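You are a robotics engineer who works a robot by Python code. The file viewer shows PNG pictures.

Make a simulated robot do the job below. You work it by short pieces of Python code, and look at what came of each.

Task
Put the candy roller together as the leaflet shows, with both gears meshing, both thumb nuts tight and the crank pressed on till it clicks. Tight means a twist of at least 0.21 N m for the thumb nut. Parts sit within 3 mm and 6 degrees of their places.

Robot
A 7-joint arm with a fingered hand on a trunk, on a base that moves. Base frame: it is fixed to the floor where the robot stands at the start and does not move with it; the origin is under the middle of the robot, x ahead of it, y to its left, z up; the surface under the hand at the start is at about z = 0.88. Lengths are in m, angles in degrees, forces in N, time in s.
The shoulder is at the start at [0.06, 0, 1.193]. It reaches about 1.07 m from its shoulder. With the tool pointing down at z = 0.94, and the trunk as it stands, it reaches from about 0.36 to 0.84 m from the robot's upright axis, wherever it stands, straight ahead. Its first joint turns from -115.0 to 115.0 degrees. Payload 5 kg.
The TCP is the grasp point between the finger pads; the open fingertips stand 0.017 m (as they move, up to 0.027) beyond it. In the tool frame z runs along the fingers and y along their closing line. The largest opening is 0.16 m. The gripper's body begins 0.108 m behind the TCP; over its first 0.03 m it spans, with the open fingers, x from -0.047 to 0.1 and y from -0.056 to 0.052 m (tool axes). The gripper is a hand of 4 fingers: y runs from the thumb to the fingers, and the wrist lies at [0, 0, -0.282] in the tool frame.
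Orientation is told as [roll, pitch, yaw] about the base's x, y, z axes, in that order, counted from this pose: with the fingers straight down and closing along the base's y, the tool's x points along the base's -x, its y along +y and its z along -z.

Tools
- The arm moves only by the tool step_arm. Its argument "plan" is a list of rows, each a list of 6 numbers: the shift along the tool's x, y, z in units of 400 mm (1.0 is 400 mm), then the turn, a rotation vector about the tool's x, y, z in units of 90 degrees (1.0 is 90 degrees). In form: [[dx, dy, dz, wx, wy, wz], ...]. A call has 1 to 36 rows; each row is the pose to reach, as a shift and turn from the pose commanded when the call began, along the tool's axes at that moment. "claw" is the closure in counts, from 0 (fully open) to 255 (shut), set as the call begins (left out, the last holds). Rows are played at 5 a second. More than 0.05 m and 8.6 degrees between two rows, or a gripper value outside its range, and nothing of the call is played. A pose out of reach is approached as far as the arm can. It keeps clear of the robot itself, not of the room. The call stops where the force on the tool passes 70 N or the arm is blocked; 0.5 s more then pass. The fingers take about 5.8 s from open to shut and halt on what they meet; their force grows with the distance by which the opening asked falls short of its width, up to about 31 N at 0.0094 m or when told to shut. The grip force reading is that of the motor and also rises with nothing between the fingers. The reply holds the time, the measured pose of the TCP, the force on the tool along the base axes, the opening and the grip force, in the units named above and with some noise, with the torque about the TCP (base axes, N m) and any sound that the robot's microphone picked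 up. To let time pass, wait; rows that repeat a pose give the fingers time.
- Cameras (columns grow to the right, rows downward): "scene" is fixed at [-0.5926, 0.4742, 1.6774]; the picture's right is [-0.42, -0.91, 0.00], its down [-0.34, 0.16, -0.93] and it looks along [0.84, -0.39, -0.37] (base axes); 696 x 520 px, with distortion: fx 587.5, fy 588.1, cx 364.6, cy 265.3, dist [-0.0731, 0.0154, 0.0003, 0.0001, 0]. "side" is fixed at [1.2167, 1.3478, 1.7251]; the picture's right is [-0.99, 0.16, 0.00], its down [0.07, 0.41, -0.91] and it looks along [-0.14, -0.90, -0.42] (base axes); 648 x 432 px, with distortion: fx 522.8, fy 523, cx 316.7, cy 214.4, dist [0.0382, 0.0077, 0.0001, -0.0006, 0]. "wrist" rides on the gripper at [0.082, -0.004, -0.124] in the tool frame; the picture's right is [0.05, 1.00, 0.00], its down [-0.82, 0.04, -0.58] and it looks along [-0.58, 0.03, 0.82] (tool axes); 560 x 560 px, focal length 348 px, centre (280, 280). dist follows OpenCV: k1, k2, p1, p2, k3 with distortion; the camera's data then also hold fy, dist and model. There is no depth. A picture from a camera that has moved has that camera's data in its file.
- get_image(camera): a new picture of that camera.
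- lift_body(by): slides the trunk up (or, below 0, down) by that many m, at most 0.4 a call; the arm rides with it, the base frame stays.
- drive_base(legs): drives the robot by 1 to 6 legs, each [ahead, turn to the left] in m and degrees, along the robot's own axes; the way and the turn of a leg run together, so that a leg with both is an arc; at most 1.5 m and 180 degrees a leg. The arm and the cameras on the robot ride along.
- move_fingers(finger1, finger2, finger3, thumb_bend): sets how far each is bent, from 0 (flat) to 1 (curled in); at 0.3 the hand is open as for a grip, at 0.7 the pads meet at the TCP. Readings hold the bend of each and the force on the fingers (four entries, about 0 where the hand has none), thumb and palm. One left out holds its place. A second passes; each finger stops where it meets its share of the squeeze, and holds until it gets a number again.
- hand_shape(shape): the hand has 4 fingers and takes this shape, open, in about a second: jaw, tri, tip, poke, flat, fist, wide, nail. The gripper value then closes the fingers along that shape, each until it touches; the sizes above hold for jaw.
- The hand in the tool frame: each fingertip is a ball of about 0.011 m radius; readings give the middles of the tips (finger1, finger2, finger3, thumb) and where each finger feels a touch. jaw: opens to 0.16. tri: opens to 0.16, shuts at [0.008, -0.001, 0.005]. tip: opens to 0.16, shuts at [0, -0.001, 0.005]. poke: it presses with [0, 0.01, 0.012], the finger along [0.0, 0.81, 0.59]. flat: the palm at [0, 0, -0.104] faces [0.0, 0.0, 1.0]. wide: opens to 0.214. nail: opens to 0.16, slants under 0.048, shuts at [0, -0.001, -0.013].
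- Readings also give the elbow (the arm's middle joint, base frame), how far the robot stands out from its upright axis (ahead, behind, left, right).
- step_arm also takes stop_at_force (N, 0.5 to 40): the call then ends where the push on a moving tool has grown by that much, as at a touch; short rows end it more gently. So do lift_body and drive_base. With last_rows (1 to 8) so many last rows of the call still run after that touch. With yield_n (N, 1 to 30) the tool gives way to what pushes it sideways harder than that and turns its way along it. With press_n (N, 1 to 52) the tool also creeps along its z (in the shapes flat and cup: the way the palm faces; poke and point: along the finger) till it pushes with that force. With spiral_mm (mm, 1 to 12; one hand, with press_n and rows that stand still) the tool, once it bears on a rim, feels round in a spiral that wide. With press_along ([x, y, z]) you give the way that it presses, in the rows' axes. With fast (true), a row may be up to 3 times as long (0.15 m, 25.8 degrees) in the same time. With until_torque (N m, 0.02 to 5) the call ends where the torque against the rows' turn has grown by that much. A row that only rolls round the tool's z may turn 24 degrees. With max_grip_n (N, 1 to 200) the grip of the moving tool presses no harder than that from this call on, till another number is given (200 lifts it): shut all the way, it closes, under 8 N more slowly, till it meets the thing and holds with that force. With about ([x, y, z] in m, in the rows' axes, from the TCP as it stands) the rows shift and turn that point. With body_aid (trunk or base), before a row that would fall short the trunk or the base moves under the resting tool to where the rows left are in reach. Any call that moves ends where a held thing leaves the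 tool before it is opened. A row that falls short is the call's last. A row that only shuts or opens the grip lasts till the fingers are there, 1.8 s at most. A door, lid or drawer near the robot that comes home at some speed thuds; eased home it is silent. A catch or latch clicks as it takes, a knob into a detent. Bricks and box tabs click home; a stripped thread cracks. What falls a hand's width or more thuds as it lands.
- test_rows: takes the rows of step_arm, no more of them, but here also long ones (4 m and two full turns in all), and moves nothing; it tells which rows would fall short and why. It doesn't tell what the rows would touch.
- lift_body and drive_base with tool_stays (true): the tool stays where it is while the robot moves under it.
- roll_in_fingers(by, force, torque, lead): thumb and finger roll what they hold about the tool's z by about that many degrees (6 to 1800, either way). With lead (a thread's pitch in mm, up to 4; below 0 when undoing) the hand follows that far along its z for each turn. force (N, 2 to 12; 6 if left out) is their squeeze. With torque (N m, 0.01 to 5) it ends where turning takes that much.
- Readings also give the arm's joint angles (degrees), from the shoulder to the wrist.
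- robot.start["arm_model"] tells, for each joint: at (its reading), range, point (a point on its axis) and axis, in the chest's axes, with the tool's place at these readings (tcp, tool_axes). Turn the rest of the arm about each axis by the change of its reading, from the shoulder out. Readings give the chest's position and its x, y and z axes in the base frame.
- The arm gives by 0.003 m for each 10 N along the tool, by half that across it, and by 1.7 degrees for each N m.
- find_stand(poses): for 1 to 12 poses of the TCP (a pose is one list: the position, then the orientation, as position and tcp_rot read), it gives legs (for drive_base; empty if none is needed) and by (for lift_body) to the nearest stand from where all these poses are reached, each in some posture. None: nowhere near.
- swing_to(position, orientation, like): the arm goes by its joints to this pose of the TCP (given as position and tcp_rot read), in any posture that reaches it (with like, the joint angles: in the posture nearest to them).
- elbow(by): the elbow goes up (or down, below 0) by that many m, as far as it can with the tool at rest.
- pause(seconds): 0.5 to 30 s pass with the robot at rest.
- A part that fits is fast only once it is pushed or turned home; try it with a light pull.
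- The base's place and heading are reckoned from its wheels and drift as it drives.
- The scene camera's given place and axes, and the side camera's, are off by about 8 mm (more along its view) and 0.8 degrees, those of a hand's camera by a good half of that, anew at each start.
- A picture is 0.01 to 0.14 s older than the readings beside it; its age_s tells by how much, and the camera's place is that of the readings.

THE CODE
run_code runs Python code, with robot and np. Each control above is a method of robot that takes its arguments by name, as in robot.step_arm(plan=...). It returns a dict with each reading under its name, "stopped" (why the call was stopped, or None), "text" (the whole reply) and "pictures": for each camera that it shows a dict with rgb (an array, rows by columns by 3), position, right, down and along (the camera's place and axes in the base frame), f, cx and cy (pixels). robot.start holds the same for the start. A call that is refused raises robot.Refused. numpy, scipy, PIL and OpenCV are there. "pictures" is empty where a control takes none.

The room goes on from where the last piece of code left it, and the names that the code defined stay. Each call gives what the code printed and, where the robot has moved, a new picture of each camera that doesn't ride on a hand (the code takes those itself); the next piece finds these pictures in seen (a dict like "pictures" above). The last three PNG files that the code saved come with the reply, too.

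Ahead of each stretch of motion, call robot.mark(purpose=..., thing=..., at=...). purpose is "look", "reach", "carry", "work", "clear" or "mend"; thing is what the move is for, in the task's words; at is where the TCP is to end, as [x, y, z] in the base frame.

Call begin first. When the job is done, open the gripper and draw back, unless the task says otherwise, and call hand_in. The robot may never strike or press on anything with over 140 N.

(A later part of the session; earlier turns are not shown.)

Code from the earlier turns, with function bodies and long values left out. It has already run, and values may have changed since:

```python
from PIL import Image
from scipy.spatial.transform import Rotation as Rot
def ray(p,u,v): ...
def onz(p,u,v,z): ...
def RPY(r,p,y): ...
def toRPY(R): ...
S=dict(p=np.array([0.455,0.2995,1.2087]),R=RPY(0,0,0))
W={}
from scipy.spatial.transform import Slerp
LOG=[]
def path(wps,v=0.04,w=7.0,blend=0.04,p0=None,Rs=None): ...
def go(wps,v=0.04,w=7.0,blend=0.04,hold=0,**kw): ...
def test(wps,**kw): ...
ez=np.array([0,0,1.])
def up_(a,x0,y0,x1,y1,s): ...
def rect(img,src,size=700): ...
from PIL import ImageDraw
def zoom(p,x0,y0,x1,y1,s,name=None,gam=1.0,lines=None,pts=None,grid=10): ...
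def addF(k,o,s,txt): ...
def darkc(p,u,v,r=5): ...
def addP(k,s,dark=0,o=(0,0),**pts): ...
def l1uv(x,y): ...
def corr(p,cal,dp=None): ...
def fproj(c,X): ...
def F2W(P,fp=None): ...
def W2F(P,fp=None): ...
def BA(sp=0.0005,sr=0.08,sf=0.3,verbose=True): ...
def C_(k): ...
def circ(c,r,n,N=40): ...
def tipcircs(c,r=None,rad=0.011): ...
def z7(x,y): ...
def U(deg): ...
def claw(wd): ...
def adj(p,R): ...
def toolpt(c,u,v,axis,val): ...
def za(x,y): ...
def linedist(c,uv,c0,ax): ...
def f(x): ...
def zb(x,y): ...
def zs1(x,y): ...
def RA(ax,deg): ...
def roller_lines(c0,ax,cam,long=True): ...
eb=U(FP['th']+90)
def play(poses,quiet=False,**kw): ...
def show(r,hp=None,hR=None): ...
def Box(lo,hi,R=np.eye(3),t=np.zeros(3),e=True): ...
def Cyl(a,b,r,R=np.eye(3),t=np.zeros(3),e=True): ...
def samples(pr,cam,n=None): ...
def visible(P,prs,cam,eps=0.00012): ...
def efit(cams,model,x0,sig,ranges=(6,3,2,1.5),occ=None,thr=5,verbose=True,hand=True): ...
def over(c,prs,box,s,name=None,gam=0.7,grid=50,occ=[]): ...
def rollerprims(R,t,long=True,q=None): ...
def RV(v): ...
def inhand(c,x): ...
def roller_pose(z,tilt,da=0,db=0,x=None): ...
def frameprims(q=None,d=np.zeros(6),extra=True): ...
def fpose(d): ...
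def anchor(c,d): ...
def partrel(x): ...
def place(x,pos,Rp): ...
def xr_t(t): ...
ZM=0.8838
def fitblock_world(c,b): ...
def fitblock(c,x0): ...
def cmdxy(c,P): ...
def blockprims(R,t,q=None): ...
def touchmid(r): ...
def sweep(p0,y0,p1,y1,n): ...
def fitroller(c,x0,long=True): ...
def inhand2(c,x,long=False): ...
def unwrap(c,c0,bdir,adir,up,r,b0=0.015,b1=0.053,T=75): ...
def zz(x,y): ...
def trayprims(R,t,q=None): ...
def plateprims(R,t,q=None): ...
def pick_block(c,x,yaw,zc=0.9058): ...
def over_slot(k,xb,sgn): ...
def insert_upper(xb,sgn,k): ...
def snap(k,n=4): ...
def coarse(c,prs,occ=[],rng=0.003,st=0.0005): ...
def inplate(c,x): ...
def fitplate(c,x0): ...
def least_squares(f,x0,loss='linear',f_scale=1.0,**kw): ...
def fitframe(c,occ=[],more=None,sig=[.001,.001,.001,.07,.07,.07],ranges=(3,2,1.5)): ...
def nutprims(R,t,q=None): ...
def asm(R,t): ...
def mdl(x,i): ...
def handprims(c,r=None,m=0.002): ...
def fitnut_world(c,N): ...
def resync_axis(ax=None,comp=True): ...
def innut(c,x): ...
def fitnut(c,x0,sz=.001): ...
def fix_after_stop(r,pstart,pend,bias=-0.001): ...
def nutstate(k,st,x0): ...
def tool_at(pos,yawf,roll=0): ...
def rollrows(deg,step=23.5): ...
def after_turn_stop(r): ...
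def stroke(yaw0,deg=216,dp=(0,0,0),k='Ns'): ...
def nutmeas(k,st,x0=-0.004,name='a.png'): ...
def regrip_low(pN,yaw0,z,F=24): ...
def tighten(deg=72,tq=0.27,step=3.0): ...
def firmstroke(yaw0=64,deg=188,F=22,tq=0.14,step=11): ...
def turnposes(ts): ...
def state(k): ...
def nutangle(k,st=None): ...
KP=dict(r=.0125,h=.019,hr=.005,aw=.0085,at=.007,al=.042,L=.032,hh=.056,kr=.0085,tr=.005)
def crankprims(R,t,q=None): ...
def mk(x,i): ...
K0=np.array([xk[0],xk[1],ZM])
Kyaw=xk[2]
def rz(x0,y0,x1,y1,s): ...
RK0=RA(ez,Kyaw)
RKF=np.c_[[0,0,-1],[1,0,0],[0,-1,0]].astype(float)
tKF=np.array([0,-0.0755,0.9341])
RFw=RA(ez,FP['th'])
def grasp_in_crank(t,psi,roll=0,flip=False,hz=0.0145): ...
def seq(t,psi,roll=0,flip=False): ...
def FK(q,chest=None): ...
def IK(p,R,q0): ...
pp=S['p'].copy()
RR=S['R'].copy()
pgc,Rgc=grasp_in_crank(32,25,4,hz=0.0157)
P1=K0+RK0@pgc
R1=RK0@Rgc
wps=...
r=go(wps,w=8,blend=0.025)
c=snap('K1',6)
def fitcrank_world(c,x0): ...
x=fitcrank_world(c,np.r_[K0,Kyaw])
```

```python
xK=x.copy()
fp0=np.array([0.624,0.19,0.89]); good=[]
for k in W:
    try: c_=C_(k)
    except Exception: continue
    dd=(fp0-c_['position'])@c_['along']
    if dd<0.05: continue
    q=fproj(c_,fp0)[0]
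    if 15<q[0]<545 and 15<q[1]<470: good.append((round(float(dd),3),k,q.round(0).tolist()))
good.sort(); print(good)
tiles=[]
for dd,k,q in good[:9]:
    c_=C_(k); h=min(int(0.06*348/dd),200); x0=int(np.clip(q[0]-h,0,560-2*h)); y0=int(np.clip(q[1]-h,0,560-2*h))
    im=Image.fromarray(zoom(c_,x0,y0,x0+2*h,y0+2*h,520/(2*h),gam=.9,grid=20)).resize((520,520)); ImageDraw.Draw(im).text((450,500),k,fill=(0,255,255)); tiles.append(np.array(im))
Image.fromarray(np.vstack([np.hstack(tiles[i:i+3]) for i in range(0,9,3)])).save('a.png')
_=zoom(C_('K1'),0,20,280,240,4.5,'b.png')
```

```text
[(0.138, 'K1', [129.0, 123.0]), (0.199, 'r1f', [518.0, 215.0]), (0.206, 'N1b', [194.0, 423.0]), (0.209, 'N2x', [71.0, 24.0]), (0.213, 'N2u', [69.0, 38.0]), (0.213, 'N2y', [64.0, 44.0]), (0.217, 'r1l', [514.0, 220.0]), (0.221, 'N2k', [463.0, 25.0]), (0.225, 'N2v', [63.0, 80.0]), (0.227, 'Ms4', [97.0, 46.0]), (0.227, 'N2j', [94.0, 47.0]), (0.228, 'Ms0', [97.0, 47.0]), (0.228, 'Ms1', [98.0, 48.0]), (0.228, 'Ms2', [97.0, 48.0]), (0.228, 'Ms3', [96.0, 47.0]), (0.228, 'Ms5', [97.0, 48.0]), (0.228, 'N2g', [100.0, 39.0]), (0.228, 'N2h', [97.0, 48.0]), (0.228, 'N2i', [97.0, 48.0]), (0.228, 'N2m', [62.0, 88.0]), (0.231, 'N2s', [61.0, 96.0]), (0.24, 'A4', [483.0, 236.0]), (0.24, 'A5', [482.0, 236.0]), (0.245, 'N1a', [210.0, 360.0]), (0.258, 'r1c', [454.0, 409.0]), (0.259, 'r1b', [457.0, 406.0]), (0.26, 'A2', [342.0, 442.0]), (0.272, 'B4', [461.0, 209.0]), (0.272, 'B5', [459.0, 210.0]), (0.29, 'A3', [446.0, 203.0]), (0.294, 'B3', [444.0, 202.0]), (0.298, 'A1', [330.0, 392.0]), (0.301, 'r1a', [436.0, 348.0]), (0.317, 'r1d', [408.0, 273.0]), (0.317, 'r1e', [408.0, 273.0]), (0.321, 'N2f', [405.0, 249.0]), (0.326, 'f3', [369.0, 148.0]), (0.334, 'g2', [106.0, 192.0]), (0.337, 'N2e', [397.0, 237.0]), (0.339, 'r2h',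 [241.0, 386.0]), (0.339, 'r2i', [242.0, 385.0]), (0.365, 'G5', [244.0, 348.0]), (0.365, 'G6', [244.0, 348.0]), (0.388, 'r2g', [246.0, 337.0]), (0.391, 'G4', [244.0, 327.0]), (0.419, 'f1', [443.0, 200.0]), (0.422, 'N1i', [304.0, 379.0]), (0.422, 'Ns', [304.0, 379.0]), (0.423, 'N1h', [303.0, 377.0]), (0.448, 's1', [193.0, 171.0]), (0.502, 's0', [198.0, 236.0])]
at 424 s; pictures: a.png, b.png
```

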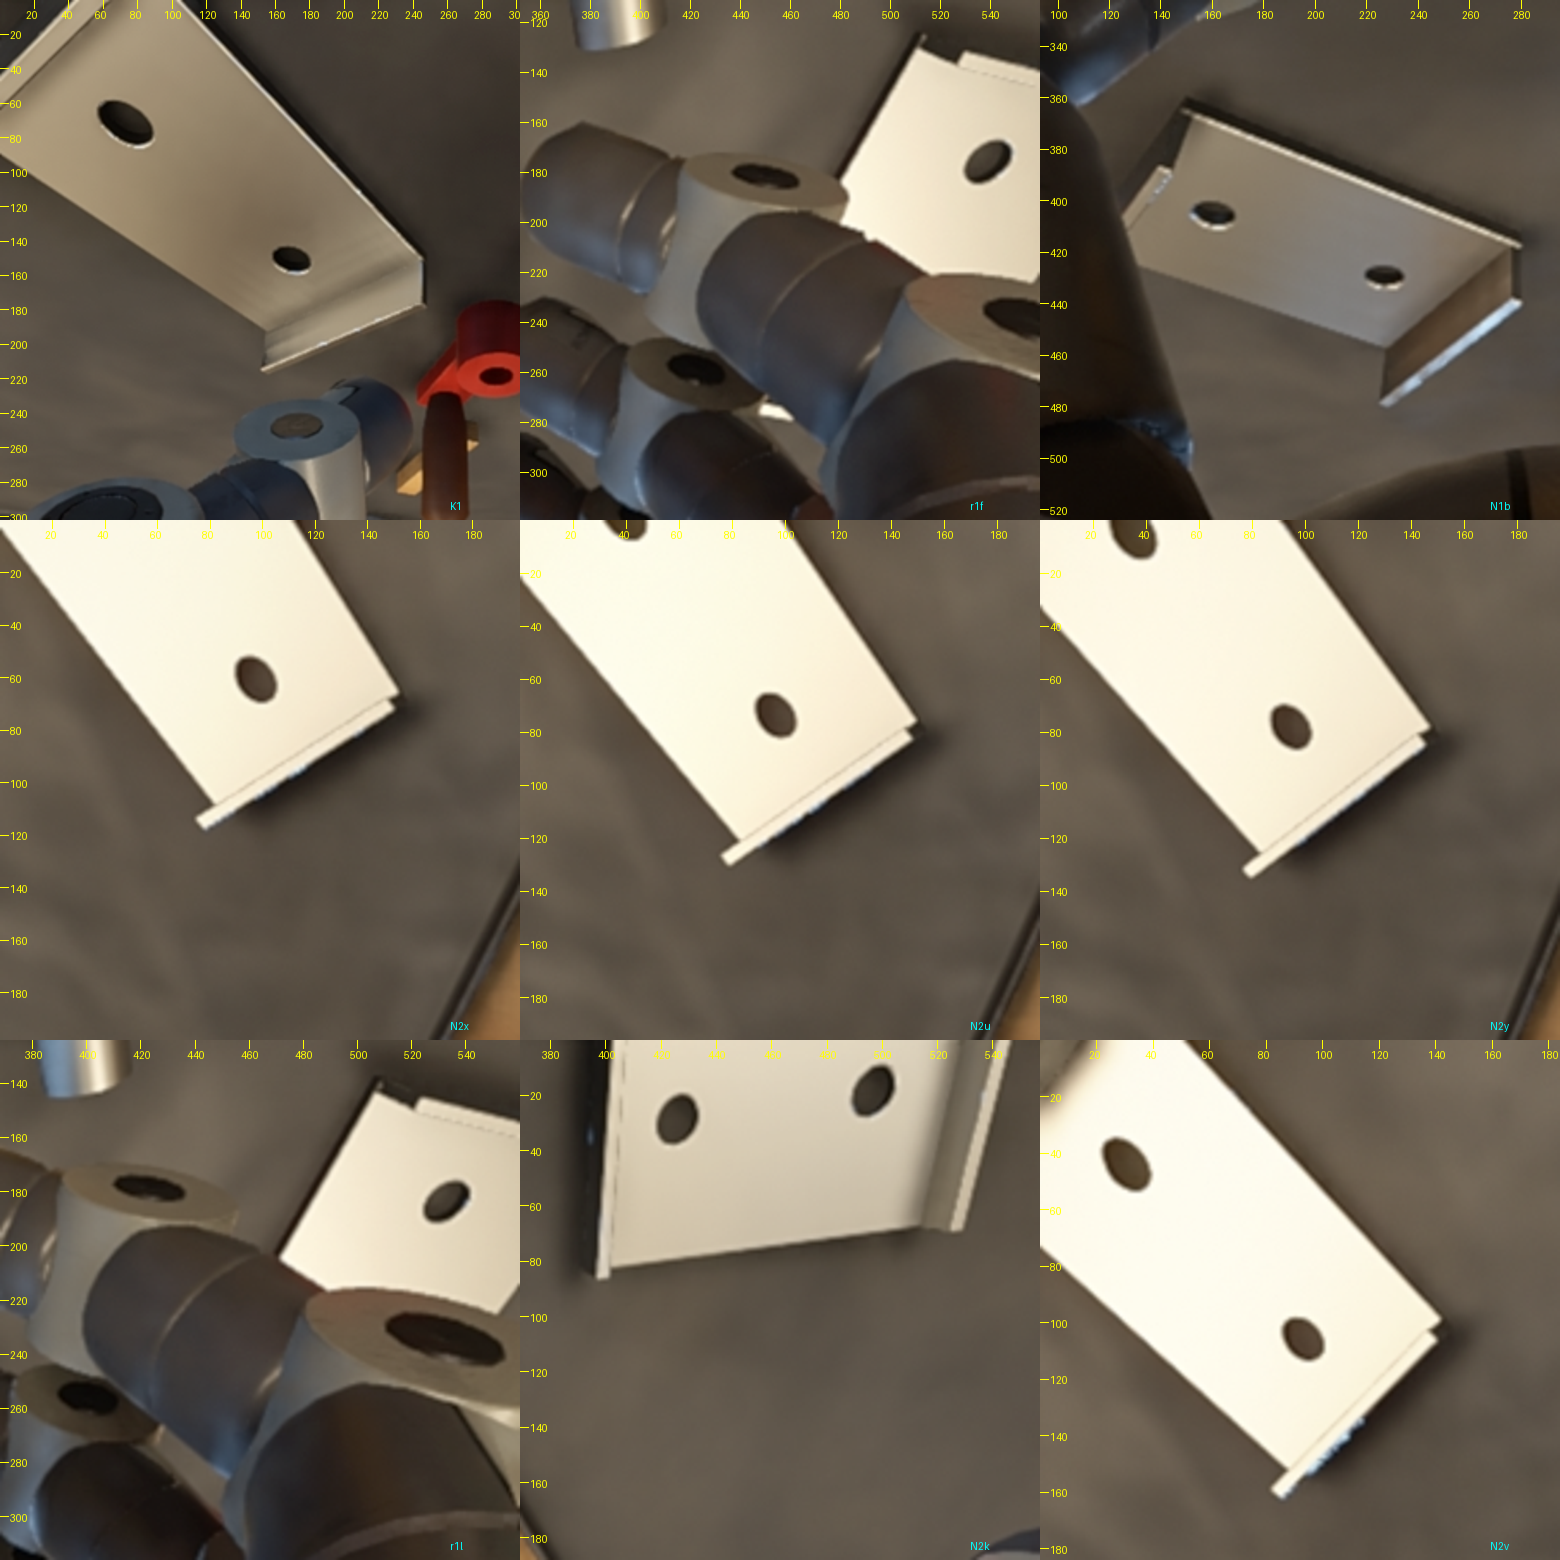

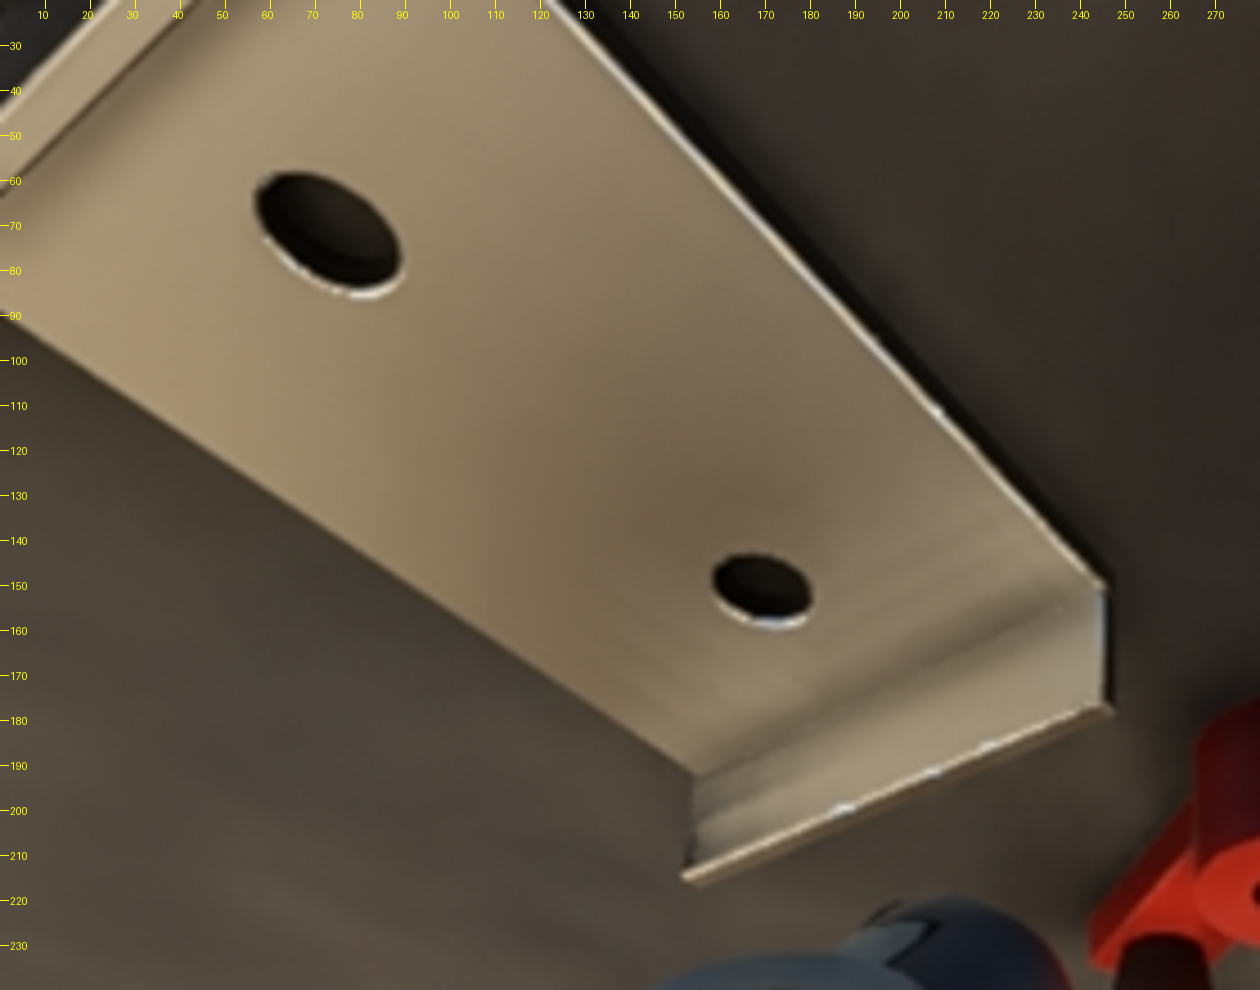

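```python
c=C_('K1')
print(onz(c,245,151,.887),onz(c,154.5,192.5,.887),onz(c,169.5,151,.887),onz(c,73,72,.887))
for uv in [(245,177),(152,214)]:
    o,d=ray(c,*uv); print(o+d*(0.2295-o[1])/d[1])
EP=dict(x0=-.0285,x1=.0285,hb=.042,t=.003,w=.002,h=.014,hy=.022,hr=.004)
def feedprims(R,t,q=None):
    q=q or EP; L=[Box([q['x0'],-q['hb']+q['w'],0],[q['x1'],q['hb']-q['w'],q['t']],R,t)]
    for s in(1,-1):
        L.append(Box([q['x0'],s*(q['hb']-q['w']),0],[q['x1'],s*q['hb'],q['h']],R,t))
        h=Cyl([0,s*q['hy'],q['t']],[0,s*q['hy'],q['t']+.00002],q['hr'],R,t); h['ghost']=True; L.append(h)
    return L
ks=['K1','r1f','N1b','N2x','N2k','N2v','N1a','N2e','A4','f3']; cs=[C_(k) for k in ks]; keys=list(EP)
def mk(x,i):
    q=dict(zip(keys,x[3:11])); return feedprims(RA(ez,x[2]),np.array([x[0],x[1],ZM])+x[11+3*i:14+3*i],q)
xe=efit(cs,mk,[0.624,0.1897,0]+[EP[k] for k in keys]+[0]*30,[.002,.002,2]+[.002]*8+[.0007]*30,ranges=(10,7,5,3,2,1.5),verbose=False)
print(xe[:3],dict(zip(keys,xe[3:11].round(4))))
tiles=[]
for i,c_ in enumerate(cs[:9]):
    dd=(fp0-c_['position'])@c_['along']; q=fproj(c_,fp0)[0]; h=int(0.06*348/dd); x0_=int(np.clip(q[0]-h,0,560-2*h)); y0_=int(np.clip(q[1]-h,0,560-2*h))
    tiles.append(np.array(Image.fromarray(over(c_,mk(xe,i),(x0_,y0_,x0_+2*h,y0_+2*h),450/(2*h))).resize((450,450))))
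Image.fromarray(np.vstack([np.hstack(tiles[i:i+3]) for i in range(0,9,3)])).save('a.png')
```

```text
[0.5957 0.229  0.887 ] [0.6539 0.2288 0.887 ] [0.6246 0.2113 0.887 ] [0.6247 0.1671 0.887 ]
[0.5958 0.2295 0.9012]
[0.6544 0.2295 0.8998]
[ 0.6237  0.1902 -0.092 ] {'x0': np.float64(-0.0291), 'x1': np.float64(0.0291), 'hb': np.float64(0.0423), 't': np.float64(0.001), 'w': np.float64(0.0), 'h': np.float64(0.0149), 'hy': np.float64(0.0221), 'hr': np.float64(0.0046)}
at 424 s; pictures: a.png
```

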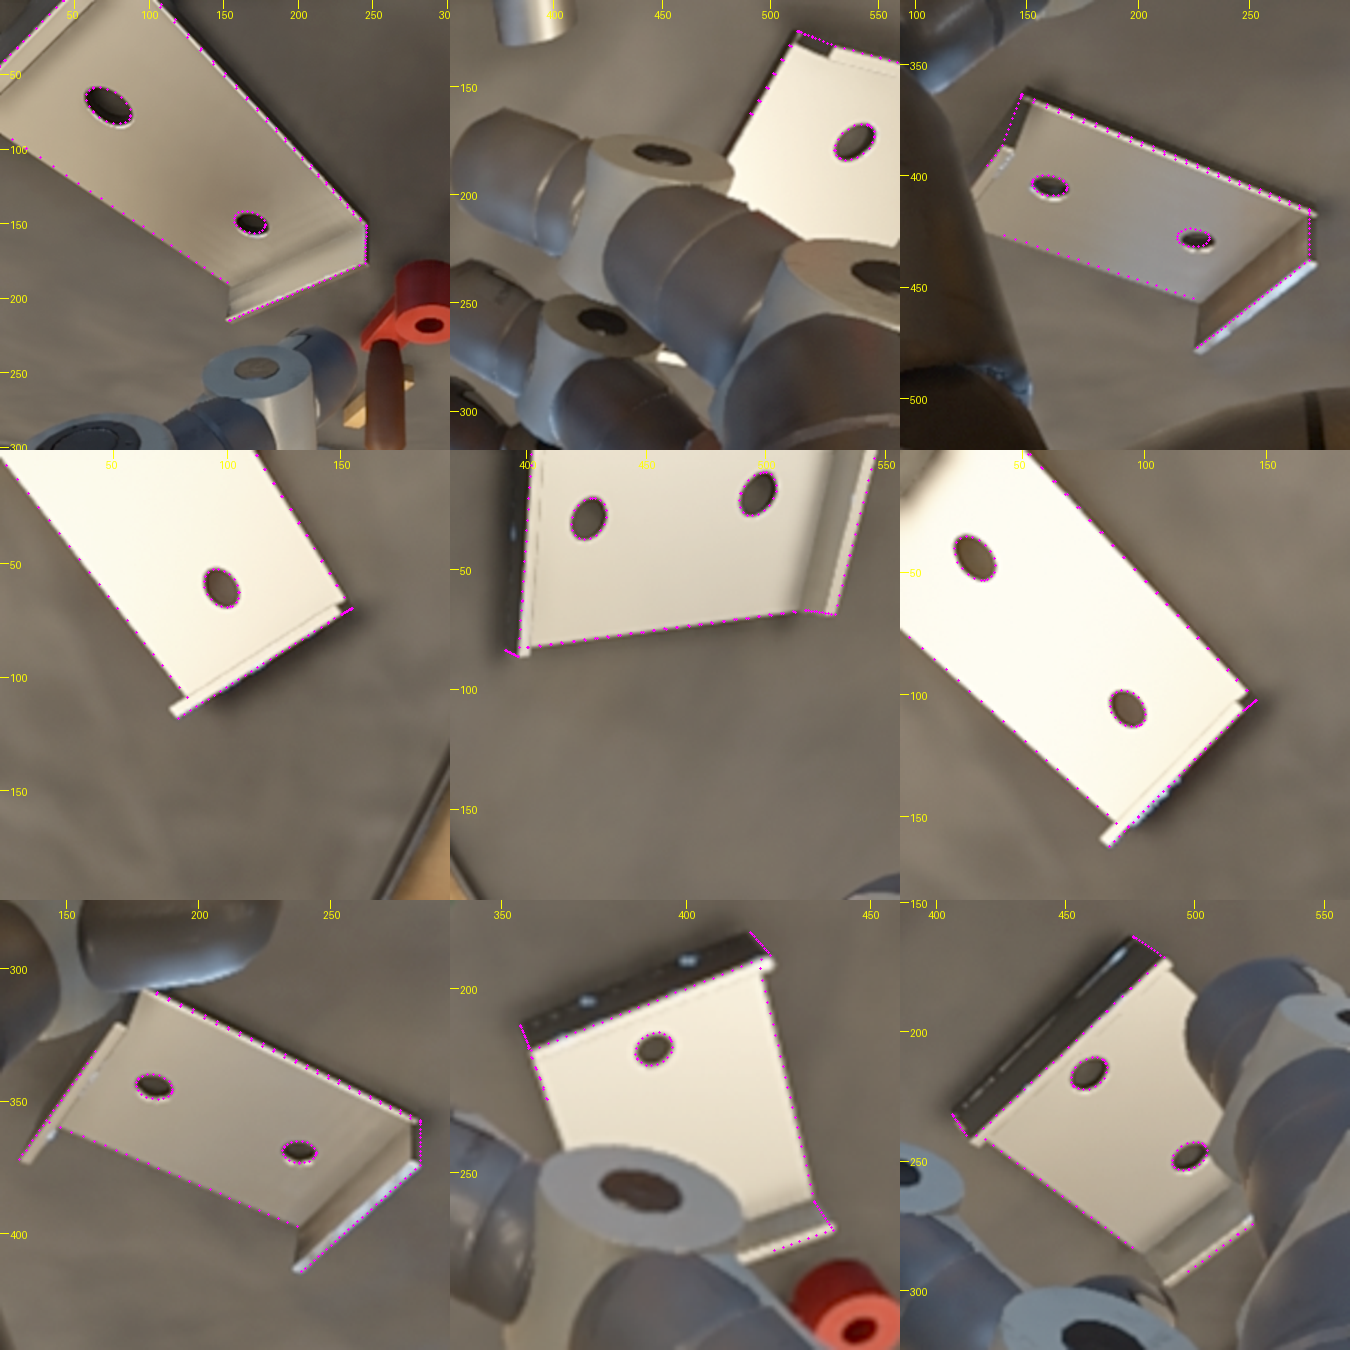

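```python
EP=dict(x0=-.029,x1=.029,hb=.0423,t=.003,w=.003,h=.016,hy=.022,hr=.0047); E0=np.array([0.6243,0.1897,ZM]); Eyaw=-0.1
c=C_('K1')
for xx in(.0125,.014,.015):
    a=toolpt(c,172.3,247,0,xx); b=toolpt(c,208.5,248,0,xx); e=toolpt(c,211,302,0,-xx); print(a,np.linalg.norm(a-b),e)
print(toolpt(c,40,305,0,.017))
def sdf_box(pr,P):
    q=np.abs((P-pr['c'])@pr['R'])-pr['h']; return np.linalg.norm(np.maximum(q,0),axis=1)+np.minimum(q.max(1),0)
def sdf_cyl(pr,P):
    ax=pr['b']-pr['a']; L=np.linalg.norm(ax); ax=ax/L; v=P-pr['a']; h=v@ax; q=np.c_[np.linalg.norm(v-h[:,None]*ax,axis=1)-pr['r'],np.abs(h-L/2)-L/2]
    return np.linalg.norm(np.maximum(q,0),axis=1)+np.minimum(q.max(1),0)
def sdf(prs,P): return np.min([(sdf_box if p['k']=='b' else sdf_cyl)(p,np.atleast_2d(P)) for p in prs if not p.get('ghost')],0)
th_=np.linspace(0,2*np.pi,40)
def knuckle(y,z,r,hw): return np.array([[x_,y+r*np.cos(t),z+r*np.sin(t)] for x_ in np.linspace(-hw,hw,9) for t in th_])
FE=feedprims(RA(ez,Eyaw),E0)
for t,psi,roll in [(32,25,4),(32,25,2),(30,28,3),(32,30,3)]:
    pg_,Rg_=grasp_in_crank(t,psi,roll,hz=0.0157); P_=K0+RK0@pg_; R_=RK0@Rg_
    for yk,yt in[(-.038,-.0308),(-.035,-.028),(-.030,-.022)]:
        print(t,psi,roll,yk,'knuckle-rail',sdf(FE,P_+knuckle(yk,-.019,.0135,.014)@R_.T).min().round(4),'ball-rail',(sdf(FE,P_+R_@[0,yt,.004])-.0125).round(4),'ball-arm',(sdf(crankprims(RK0,K0)[2:3],P_+R_@[0,yt-.002,.0075])-.011).round(4))
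```

```text
[ 0.0125 -0.0417 -0.0147] 0.013148999719428255 [-0.0125 -0.0288 -0.0151]
[ 0.014  -0.0409 -0.0172] 0.012855100491679412 [-0.014  -0.0292 -0.0133]
[ 0.015  -0.0403 -0.0188] 0.012659167673180184 [-0.015  -0.0294 -0.0121]
[ 0.017  -0.0656 -0.055 ]
32 25 4 -0.038 knuckle-rail -0.0006 ball-rail [0.0073] ball-arm [0.0091]
32 25 4 -0.035 knuckle-rail 0.0002 ball-rail [0.0087] ball-arm [0.0067]
32 25 4 -0.03 knuckle-rail 0.0015 ball-rail [0.0119] ball-arm [0.0018]
32 25 2 -0.038 knuckle-rail 0.0002 ball-rail [0.0068] ball-arm [0.0097]
32 25 2 -0.035 knuckle-rail 0.0008 ball-rail [0.0083] ball-arm [0.0073]
32 25 2 -0.03 knuckle-rail 0.0019 ball-rail [0.0116] ball-arm [0.0024]
30 28 3 -0.038 knuckle-rail 0.0006 ball-rail [0.0083] ball-arm [0.0086]
30 28 3 -0.035 knuckle-rail 0.0015 ball-rail [0.0097] ball-arm [0.0063]
30 28 3 -0.03 knuckle-rail 0.0029 ball-rail [0.0127] ball-arm [0.0016]
32 30 3 -0.038 knuckle-rail 0.0008 ball-rail [0.0092] ball-arm [0.008]
32 30 3 -0.035 knuckle-rail 0.0012 ball-rail [0.0105] ball-arm [0.0058]
32 30 3 -0.03 knuckle-rail 0.0027 ball-rail [0.0133] ball-arm [0.0011]
at 424 s; pictures: none, as the robot has not moved
```

```python
strip=[Box([-.0305,-.003,0],[.0305,.003,.0055],RA(ez,120.5),np.array([x_,y_,ZM])) for x_,y_ in[(0.5118,0.2917),(0.4769,0.2714)]]
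for t in (24,26,28,30):
  for psi in (28,33):
    for roll in (0,3):
        pg_,Rg_=grasp_in_crank(t,psi,roll,hz=0.0150+roll*0.0002); P_=K0+RK0@pg_; R_=RK0@Rg_
        o=[]
        for yt in(-.0275,-.022):
            o+=[sdf(FE,P_+knuckle(yt-.010,-.016,.013,.013)@R_.T).min()]
        o+=[(sdf(crankprims(RK0,K0)[2:3],P_+R_@[0,yt-.0036,.0075])-.011)[0]]
        for sp in([.03,.124,-.015],[.03,.112,-.005]):
            q_=P_+R_@sp; o+=[min(q_[2]-ZM,sdf(strip,q_)[0])-.0125]
        hs=[(P_+R_@v)[2]-ZM for v in([0,.019,.006],[0,-.022,.004])]
        P2=F2W(tKF+RKF@pg_); R2=RFw@RKF@Rg_
        q,e=IK(P2-0.025*eb,R2,np.array([32.,83,15,34,-17,134,-121]))
        print(t,psi,roll,(np.array(o)*1e3).round(1),(np.array(hs)*1e3).round(1),q.round(0),round(e,1))
```

```text
24 28 0 [ 2.3  4.   3.4  4.6 -0.6] [14.1 15.9] [  30.   96.   35.   13.  -57.  164. -139.] 6.8
24 28 3 [ 1.4  3.3  2.8 10.3  5.4] [15.6 15.5] [  30.   96.   29.   12.  -50.  164. -139.] 4.6
24 33 0 [ 3.9  5.5  2.4  3.1 -1.1] [14.1 15.9] [  30.   96.   32.   12.  -53.  164. -144.] 5.5
24 33 3 [3.1 5.  1.7 9.6 2.1] [15.6 15.5] [  31.   97.   27.   12.  -46.  164. -144.] 3.5
26 28 0 [ 1.9  3.5  3.4  3.4 -1.7] [14.1 15.9] [  29.   95.   24.   12.  -48.  164. -141.] 3.7
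26 28 3 [1.  2.8 2.8 8.9 4.2] [15.6 15.5] [  29.   95.   18.   13.  -40.  164. -141.] 1.5
26 33 0 [ 3.4  5.   2.3  1.8 -1.7] [14.1 15.9] [  29.   95.   21.   13.  -43.  164. -145.] 2.1
26 33 3 [2.8 4.5 1.7 8.3 1.1] [15.6 15.5] [  30.   95.   17.   15.  -34.  160. -142.] 0.3
28 28 0 [ 1.5  3.   3.4  2.3 -2.8] [14.1 15.9] [  28.   94.   14.   13.  -38.  162. -140.] 0.5
28 28 3 [0.7 2.5 2.8 7.5 3.1] [15.6 15.5] [  30.   90.   16.   23.  -26.  148. -131.] 0.0
28 33 0 [ 2.9  4.6  2.3  0.6 -2.8] [14.1 15.9] [  30.   90.   17.   22.  -29.  150. -136.] 0.1
28 33 3 [2.4 4.1 1.7 6.9 0.1] [15.6 15.5] [  32.   88.   18.   27.  -23.  143. -132.] 0.0
30 28 0 [ 0.9  2.4  3.4  1.1 -3.8] [14.1 15.9] [  30.   87.   15.   26.  -25.  144. -129.] 0.0
30 28 3 [0.5 2.1 2.8 6.1 1.9] [15.6 15.5] [  32.   85.   16.   31.  -20.  138. -125.] 0.0
30 33 0 [ 2.4  4.   2.3 -0.7 -3.8] [14.1 15.9] [  32.   86.   17.   31.  -21.  139. -130.] 0.0
30 33 3 [ 1.9  3.7  1.6  5.6 -0.8] [15.6 15.5] [  33.   85.   18.   34.  -17.  135. -128.] 0.0
at 424 s; pictures: none, as the robot has not moved
```

```python
c=C_('K1'); pgc,Rgc=grasp_in_crank(29,32,3,hz=0.0158); RKm=RA(ez,xK[3])
P1=cmdxy(c,xK[:3]+RKm@pgc); R1=RKm@Rgc
robot.mark(purpose='reach',thing='crank',at=P1.tolist())
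pp=S['p'].copy(); sl=Slerp([0,1],Rot.from_matrix([S['R'],R1])); pa=P1+[0,0,.016]
ps=[(pp+(pa-pp)*f,sl(f).as_matrix()) for f in (.3,.7,1)]+[(P1+[0,0,h],R1) for h in (.009,.004,.0015,.0007)]
r=play(ps,claw=claw(0.0315))
c=snap('K2',6); x=fitcrank_world(c,xK); _=over(c,crankprims(RA(ez,x[3]),x[:3]),(130,100,430,400),3,'a.png')
for i in(1,3): print(RA(ez,x[3]).T@(c['tcp']+c['R']@r['fingertips'][i]-x[:3]))
print('hub point in tool',c['R'].T@(x[:3]+[0,0,.0158]-c['tcp']))
```

```text
t 425.3 stop None | cmd [0.5908 0.2673 0.9048] cam-cmd [ 4.9 -0.5  1.1] read-cmd [ 3.  -0.9 -0. ] [  2.6 -28.5  61.8] F [1.1, 0.8, 5.0] T [-0.01, -0.14, 0.07] w 0.0333 gf 0.0 [0.0, 0.1, 0.0, 0.0, 4.2, 0.1] J [14, 38, 38, 128, 9, 3, -149]
   >> ['touch: [-, -, -, [0.0084, -0.0311, 0.0181]]']
fit [0.59594, 0.26927, 0.88316, 31.13814] sd [0.00011, 0.00022, 0.00013, 0.28287] n [154] med 0.14
[-0.0143  0.0224  0.0181]
[ 0.014  -0.0241  0.0179]
hub point in tool [ 0.0005 -0.0001  0.007 ]
at 425 s; pictures: scene, side, a.png
```

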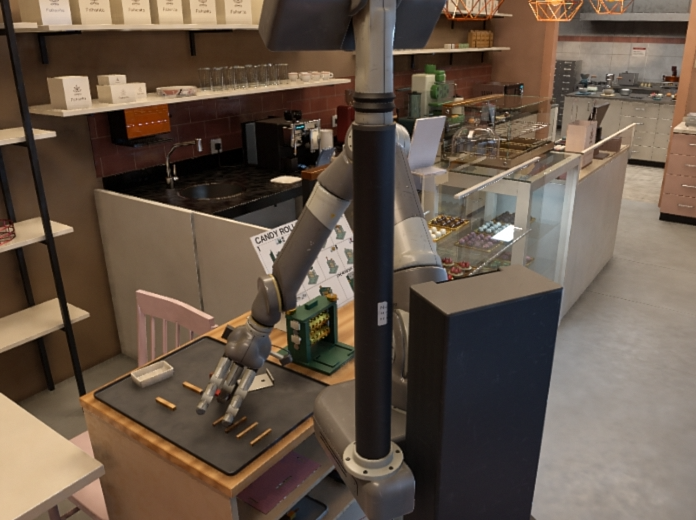

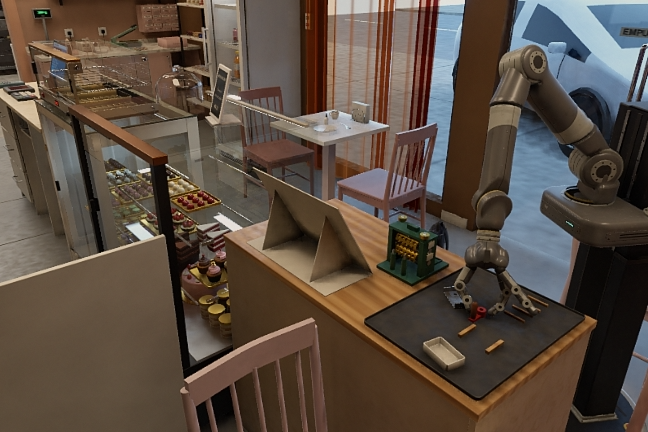

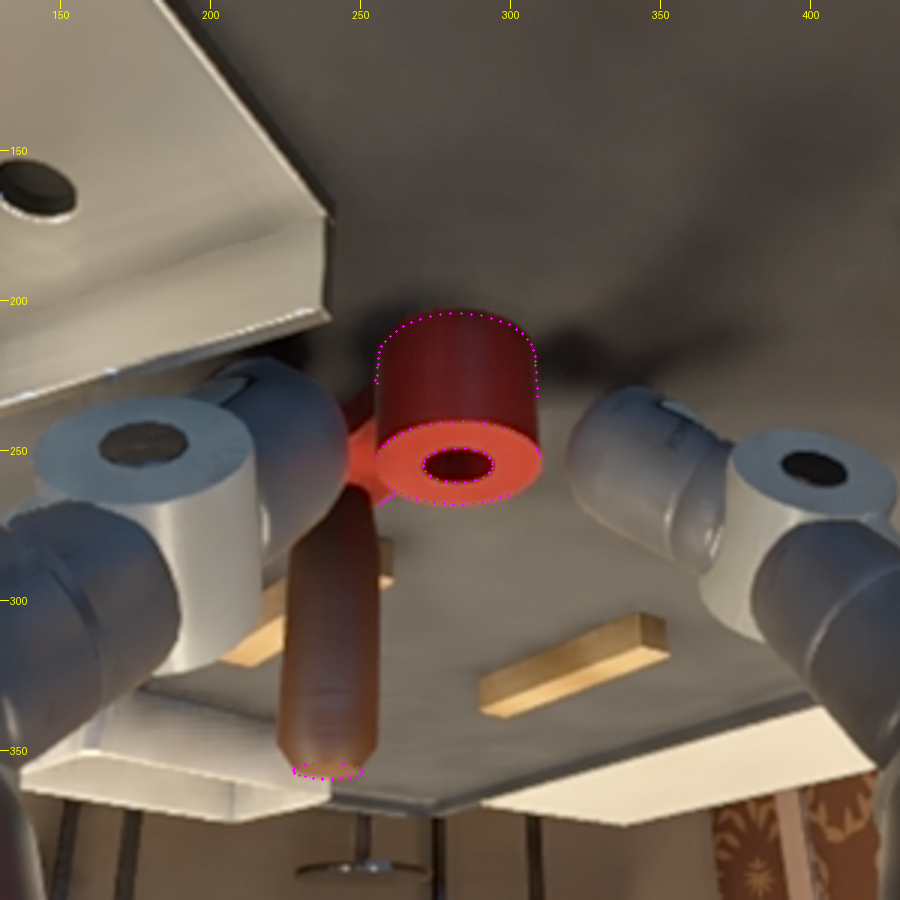

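```python
pp=S['p'].copy(); RR=S['R'].copy(); piv=pp+RR@np.array([0,-0.026,0.01])
Rn=RKm@RPY(1.0,-29,32); pn=piv-Rn@np.array([0,-0.026,0.01])+[0,0,0.0004]+Rn@np.array([0,0.0006,0])
r=play([(pn,Rn),(pn+[0,0,.0002],Rn)],claw=255,max_grip_n=16); print(r['fingertips'])
c=snap('K3',6); x=fitcrank_world(c,xK); _=over(c,crankprims(RA(ez,x[3]),x[:3]),(130,100,430,400),3,'a.png')
for i in(1,3): print(RA(ez,x[3]).T@(c['tcp']+c['R']@r['fingertips'][i]-x[:3]))
```

```text
t 426.1 stop None | cmd [0.5901 0.2681 0.9046] cam-cmd [ 3.8 -2.1  0. ] read-cmd [ 3.7 -1.9  0.8] [  0.5 -28.3  61.9] F [0.7, -1.4, 3.0] T [-0.03, -0.1, -0.03] w 0.0209 gf 3.1 [0.0, 0.7, 0.0, 0.0, 4.0, 0.1] J [11, 37, 36, 129, 10, 0, -147]
   >> ['touch: [-, [0.0004, 0.0116, 0.0062], -, [0.0053, -0.0236, 0.015]]']
[[0.0302, 0.1249, -0.015], [0.0, 0.0205, 0.0062], [-0.0291, 0.1232, -0.0143], [0.0013, -0.0239, 0.0042]]
fit [0.59596, 0.26894, 0.88337, 31.07773] sd [0.00013, 0.00023, 0.00013, 0.27551] n [114] med 0.15
[-0.0114  0.0178  0.0164]
[ 0.0098 -0.0214  0.0171]
at 426 s; pictures: scene, side, a.png
```

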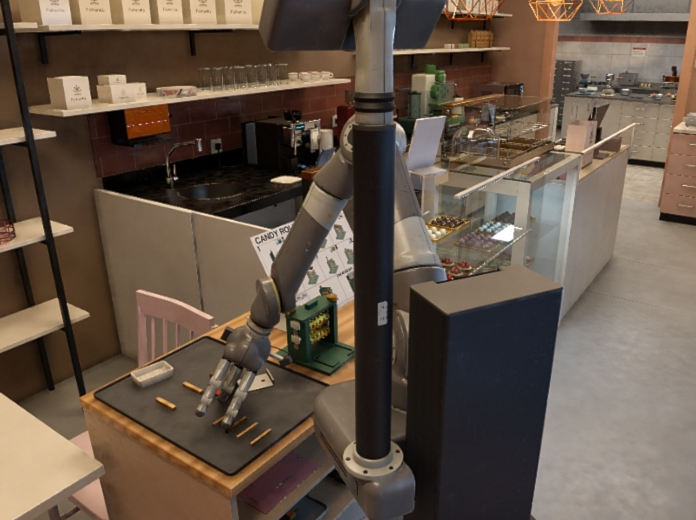

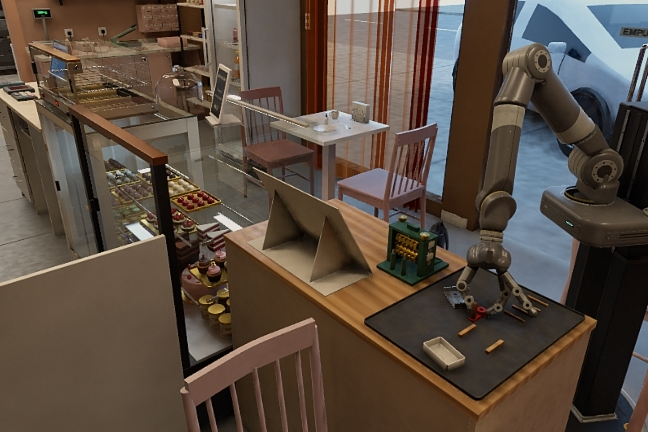

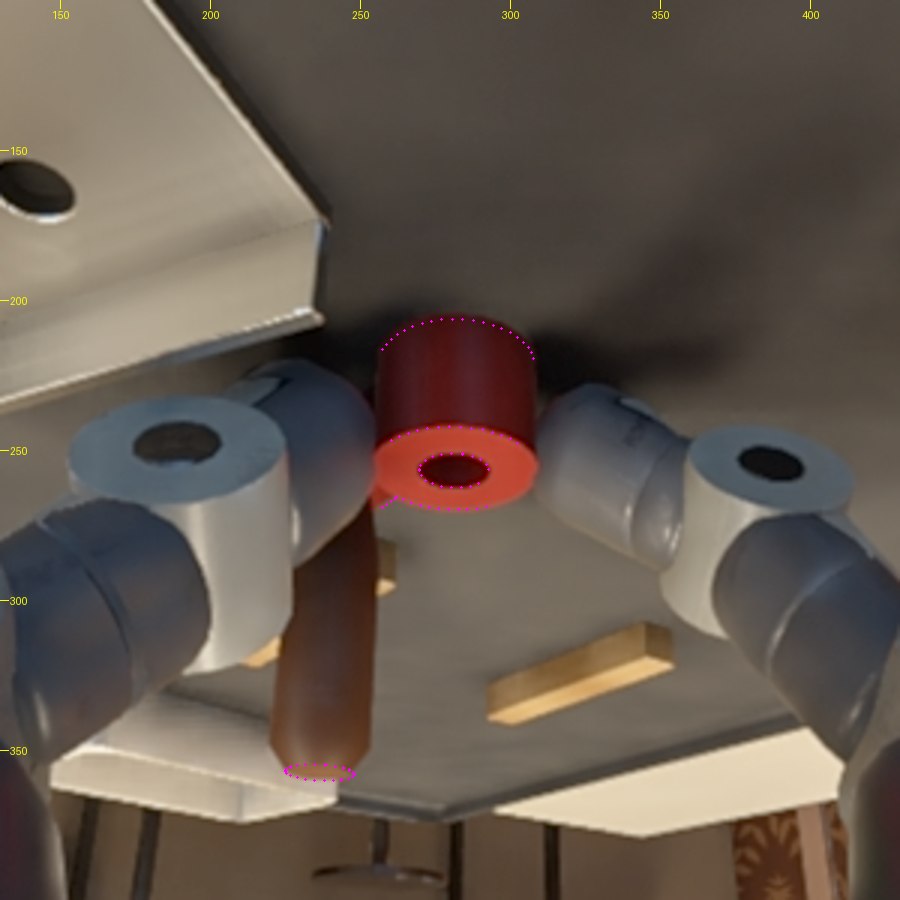

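```python
pn=S['p']+0.0009*U(62)
robot.mark(purpose='carry',thing='crank',at=F2W(tKF+RKF@pgc).tolist())
r=play([(pn+[0,0,h],Rn) for h in (0,.0003,.0008,.003,.008,.015,.021)],claw=255,max_grip_n=16); print(r['fingertips'])
c=snap('K4',6)
def crank_in(c,x): return inhand(c,x)
def fitcrank(c,x0,sig=[.002,.002,.002,5,5,5],ranges=(12,8,5,3,2,1.5)):
    R_0=RV(x0[3:6]); piv=np.array([0,0,.016]); t0=np.array(x0[:3])+R_0@piv
    def conv(y): R=RV(y[3:6])@R_0; return np.r_[t0+y[:3]-R@piv,Rot.from_matrix(R).as_rotvec(degrees=True)]
    y=efit([c],lambda y,i:crankprims(*inhand(c,conv(y))),np.zeros(6),sig,ranges=ranges); return conv(y)
c3=C_('K3'); xk0=np.r_[c3['R'].T@(x[:3]-c3['tcp']),Rot.from_matrix(c3['R'].T@RA(ez,x[3])).as_rotvec(degrees=True)]
xk1=fitcrank(c,xk0); _=over(c,crankprims(*inhand(c,xk1)),(130,100,430,400),3,'a.png')
```

```text
t 428.0 stop None | cmd [0.5906 0.2689 0.9256] cam-cmd [ 3.6 -0.2 -1.1] read-cmd [ 1.9 -0.6 -0.8] [  0.9 -28.2  61.9] F [0.0, 0.1, -0.6] T [-0.03, 0.07, -0.02] w 0.0191 gf 15.9 [0.0, 9.5, 0.1, 0.1, 9.5, 0.0] J [12, 34, 37, 129, 10, 4, -147]
   >> ['touch: [-, [0.0011, 0.0097, 0.0045], -, [-0.0005, -0.0114, 0.004]]']
[[0.0299, 0.098, 0.0037], [0.0002, 0.0183, 0.0057], [-0.0299, 0.0981, 0.0031], [-0.0001, -0.0221, 0.0035]]
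fit [0.00202, -0.00046, -0.00357, -0.96495, 6.16597, -3.0296] sd [0.00026, 7e-05, 0.00042, 0.66462, 0.30108, 0.34516] n [129] med 0.12
at 428 s; pictures: scene, side, a.png
```

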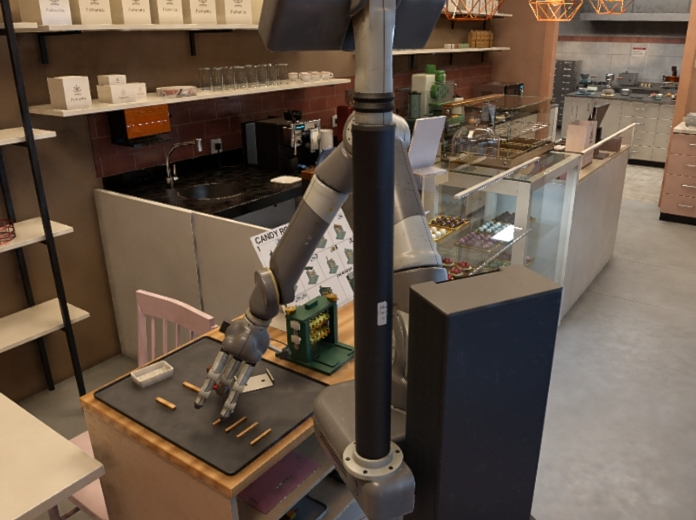

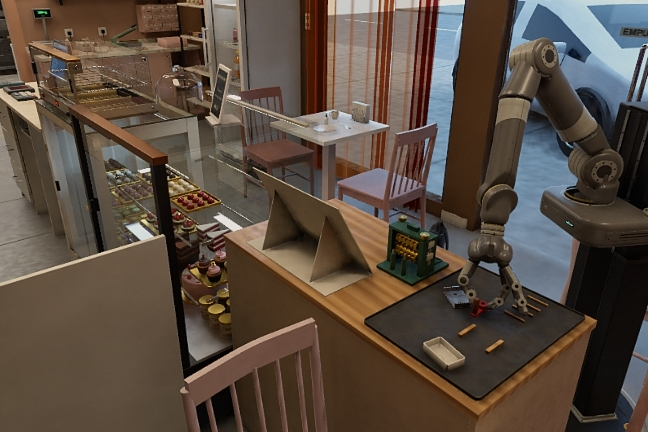

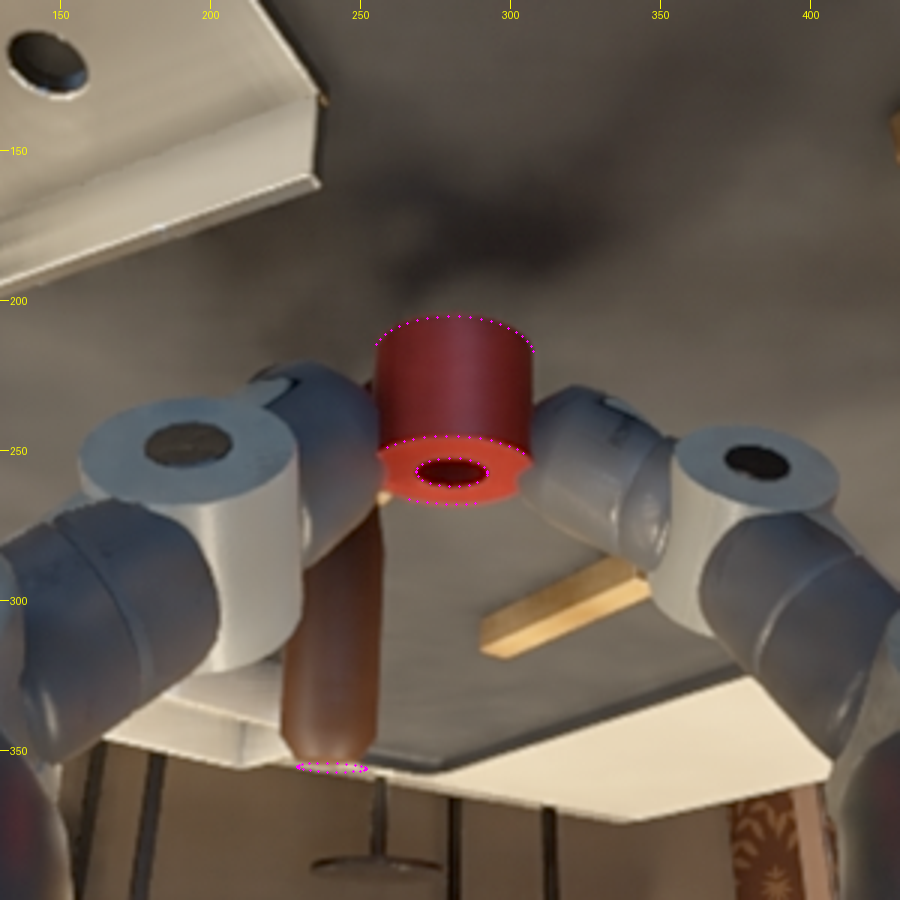

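```python
_samples0=samples
def samples(pr,cam,n=None):
    P,T,N=_samples0(pr,cam,n)
    if pr.get('nocap'): m=2*N[0]; return P[:m],T[:m],N
    return P,T,N
KP.update(k1=.0072,k2=.0079,k3=.008,k4=.0077)
def crankprims(R,t,q=None):
    q=q or KP; hole=Cyl([0,0,q['h']],[0,0,q['h']+.00002],q['hr'],R,t); hole['ghost']=True
    hole2=Cyl([0,0,-.00002],[0,0,0],q['hr'],R,t); hole2['ghost']=True
    L=[Cyl([0,0,0],[0,0,q['h']],q['r'],R,t),hole,Box([.008,-q['aw'],0.0001],[q['al'],q['aw'],q['at']],R,t),hole2,Cyl([q['L'],0,q['hh']-.0002],[q['L'],0,q['hh']],q['tr'],R,t)]
    for k,(a,b) in zip(('k1','k2','k3','k4'),((.012,.020),(.022,.031),(.033,.041),(.043,.049))):
        s=Cyl([q['L'],0,a],[q['L'],0,b],q[k],R,t); s['nocap']=True; L.append(s)
    return L+[Cyl([q['L'],0,q['at']],[q['L'],0,q['hh']-.003],.0066,R,t,False),Cyl([q['L'],0,q['at']],[q['L'],0,q['hh']-.0006],q['tr']+.0002,R,t,False)]
ks=['K1','K2','K3','G1','G3','r2a','r2c','B1','r1d','f3']; cs=[C_(k) for k in ks]
keys=['r','h','hr','aw','at','al','L','hh','tr','k1','k2','k3','k4']; nk=len(keys)
def mk(x,i):
    q=dict(KP); q.update(dict(zip(keys,x[3:3+nk]))); return crankprims(RA(ez,x[2]),np.array([x[0],x[1],ZM-.0003])+x[3+nk+3*i:6+nk+3*i],q)
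xk=efit(cs,mk,[0.5958,0.2684,30.9]+[KP[k] for k in keys]+[0]*(3*len(ks)),[.002,.002,3]+[.001]*nk+[.0007]*(3*len(ks)),ranges=(5,4,3,2,1.5),verbose=False)
print(xk[:3],dict(zip(keys,xk[3:3+nk].round(4).tolist()))); KP.update(dict(zip(keys,xk[3:3+nk].tolist())))
c3=C_('K3'); x=fitcrank_world(c3,x); xk0=np.r_[c3['R'].T@(x[:3]-c3['tcp']),Rot.from_matrix(c3['R'].T@RA(ez,x[3])).as_rotvec(degrees=True)]
c=C_('K4'); xk1=fitcrank(c,xk0); xk1=fitcrank(c,xk1,ranges=(3,2,1.5))
def tips_in_crank(xk,r): return [(RV(xk[3:]).T@(np.array(r['fingertips'][i])-xk[:3])).round(4) for i in(1,3)]
print(tips_in_crank(xk1,S['r']),toRPY(RV(xk1[3:]).T))
Image.fromarray(np.hstack([over(cs[0],mk(xk,0),(200,160,340,380),4),over(cs[1],mk(xk,1),(200,160,340,380),4),over(c,crankprims(*inhand(c,xk1)),(200,160,340,380),4)])).save('a.png')
```

```text
[ 0.5958  0.268  31.0039] {'r': 0.0121, 'h': 0.0186, 'hr': 0.0051, 'aw': 0.008, 'at': 0.0069, 'al': 0.0437, 'L': 0.0361, 'hh': 0.0559, 'tr': 0.005, 'k1': 0.0073, 'k2': 0.0078, 'k3': 0.0079, 'k4': 0.0079}
fit [0.59525, 0.26746, 0.88388, 30.79655] sd [0.00012, 0.00021, 0.00013, 0.16805] n [156] med 0.1
fit [0.00098, -0.00046, -0.002, 0.08763, 5.66958, -2.21837] sd [0.00024, 7e-05, 0.00038, 0.34852, 0.29995, 0.17081] n [142] med 0.13
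fit [9e-05, -1e-05, -0.00015, -0.02254, 0.0878, -0.04772] sd [0.00024, 7e-05, 0.00038, 0.34176, 0.2979, 0.16316] n [142] med 0.13
[array([-0.0072,  0.0183,  0.0155]), array([ 0.0119, -0.0174,  0.0163])] [  2.0561 -33.9895  28.3365]
at 428 s; pictures: a.png
```

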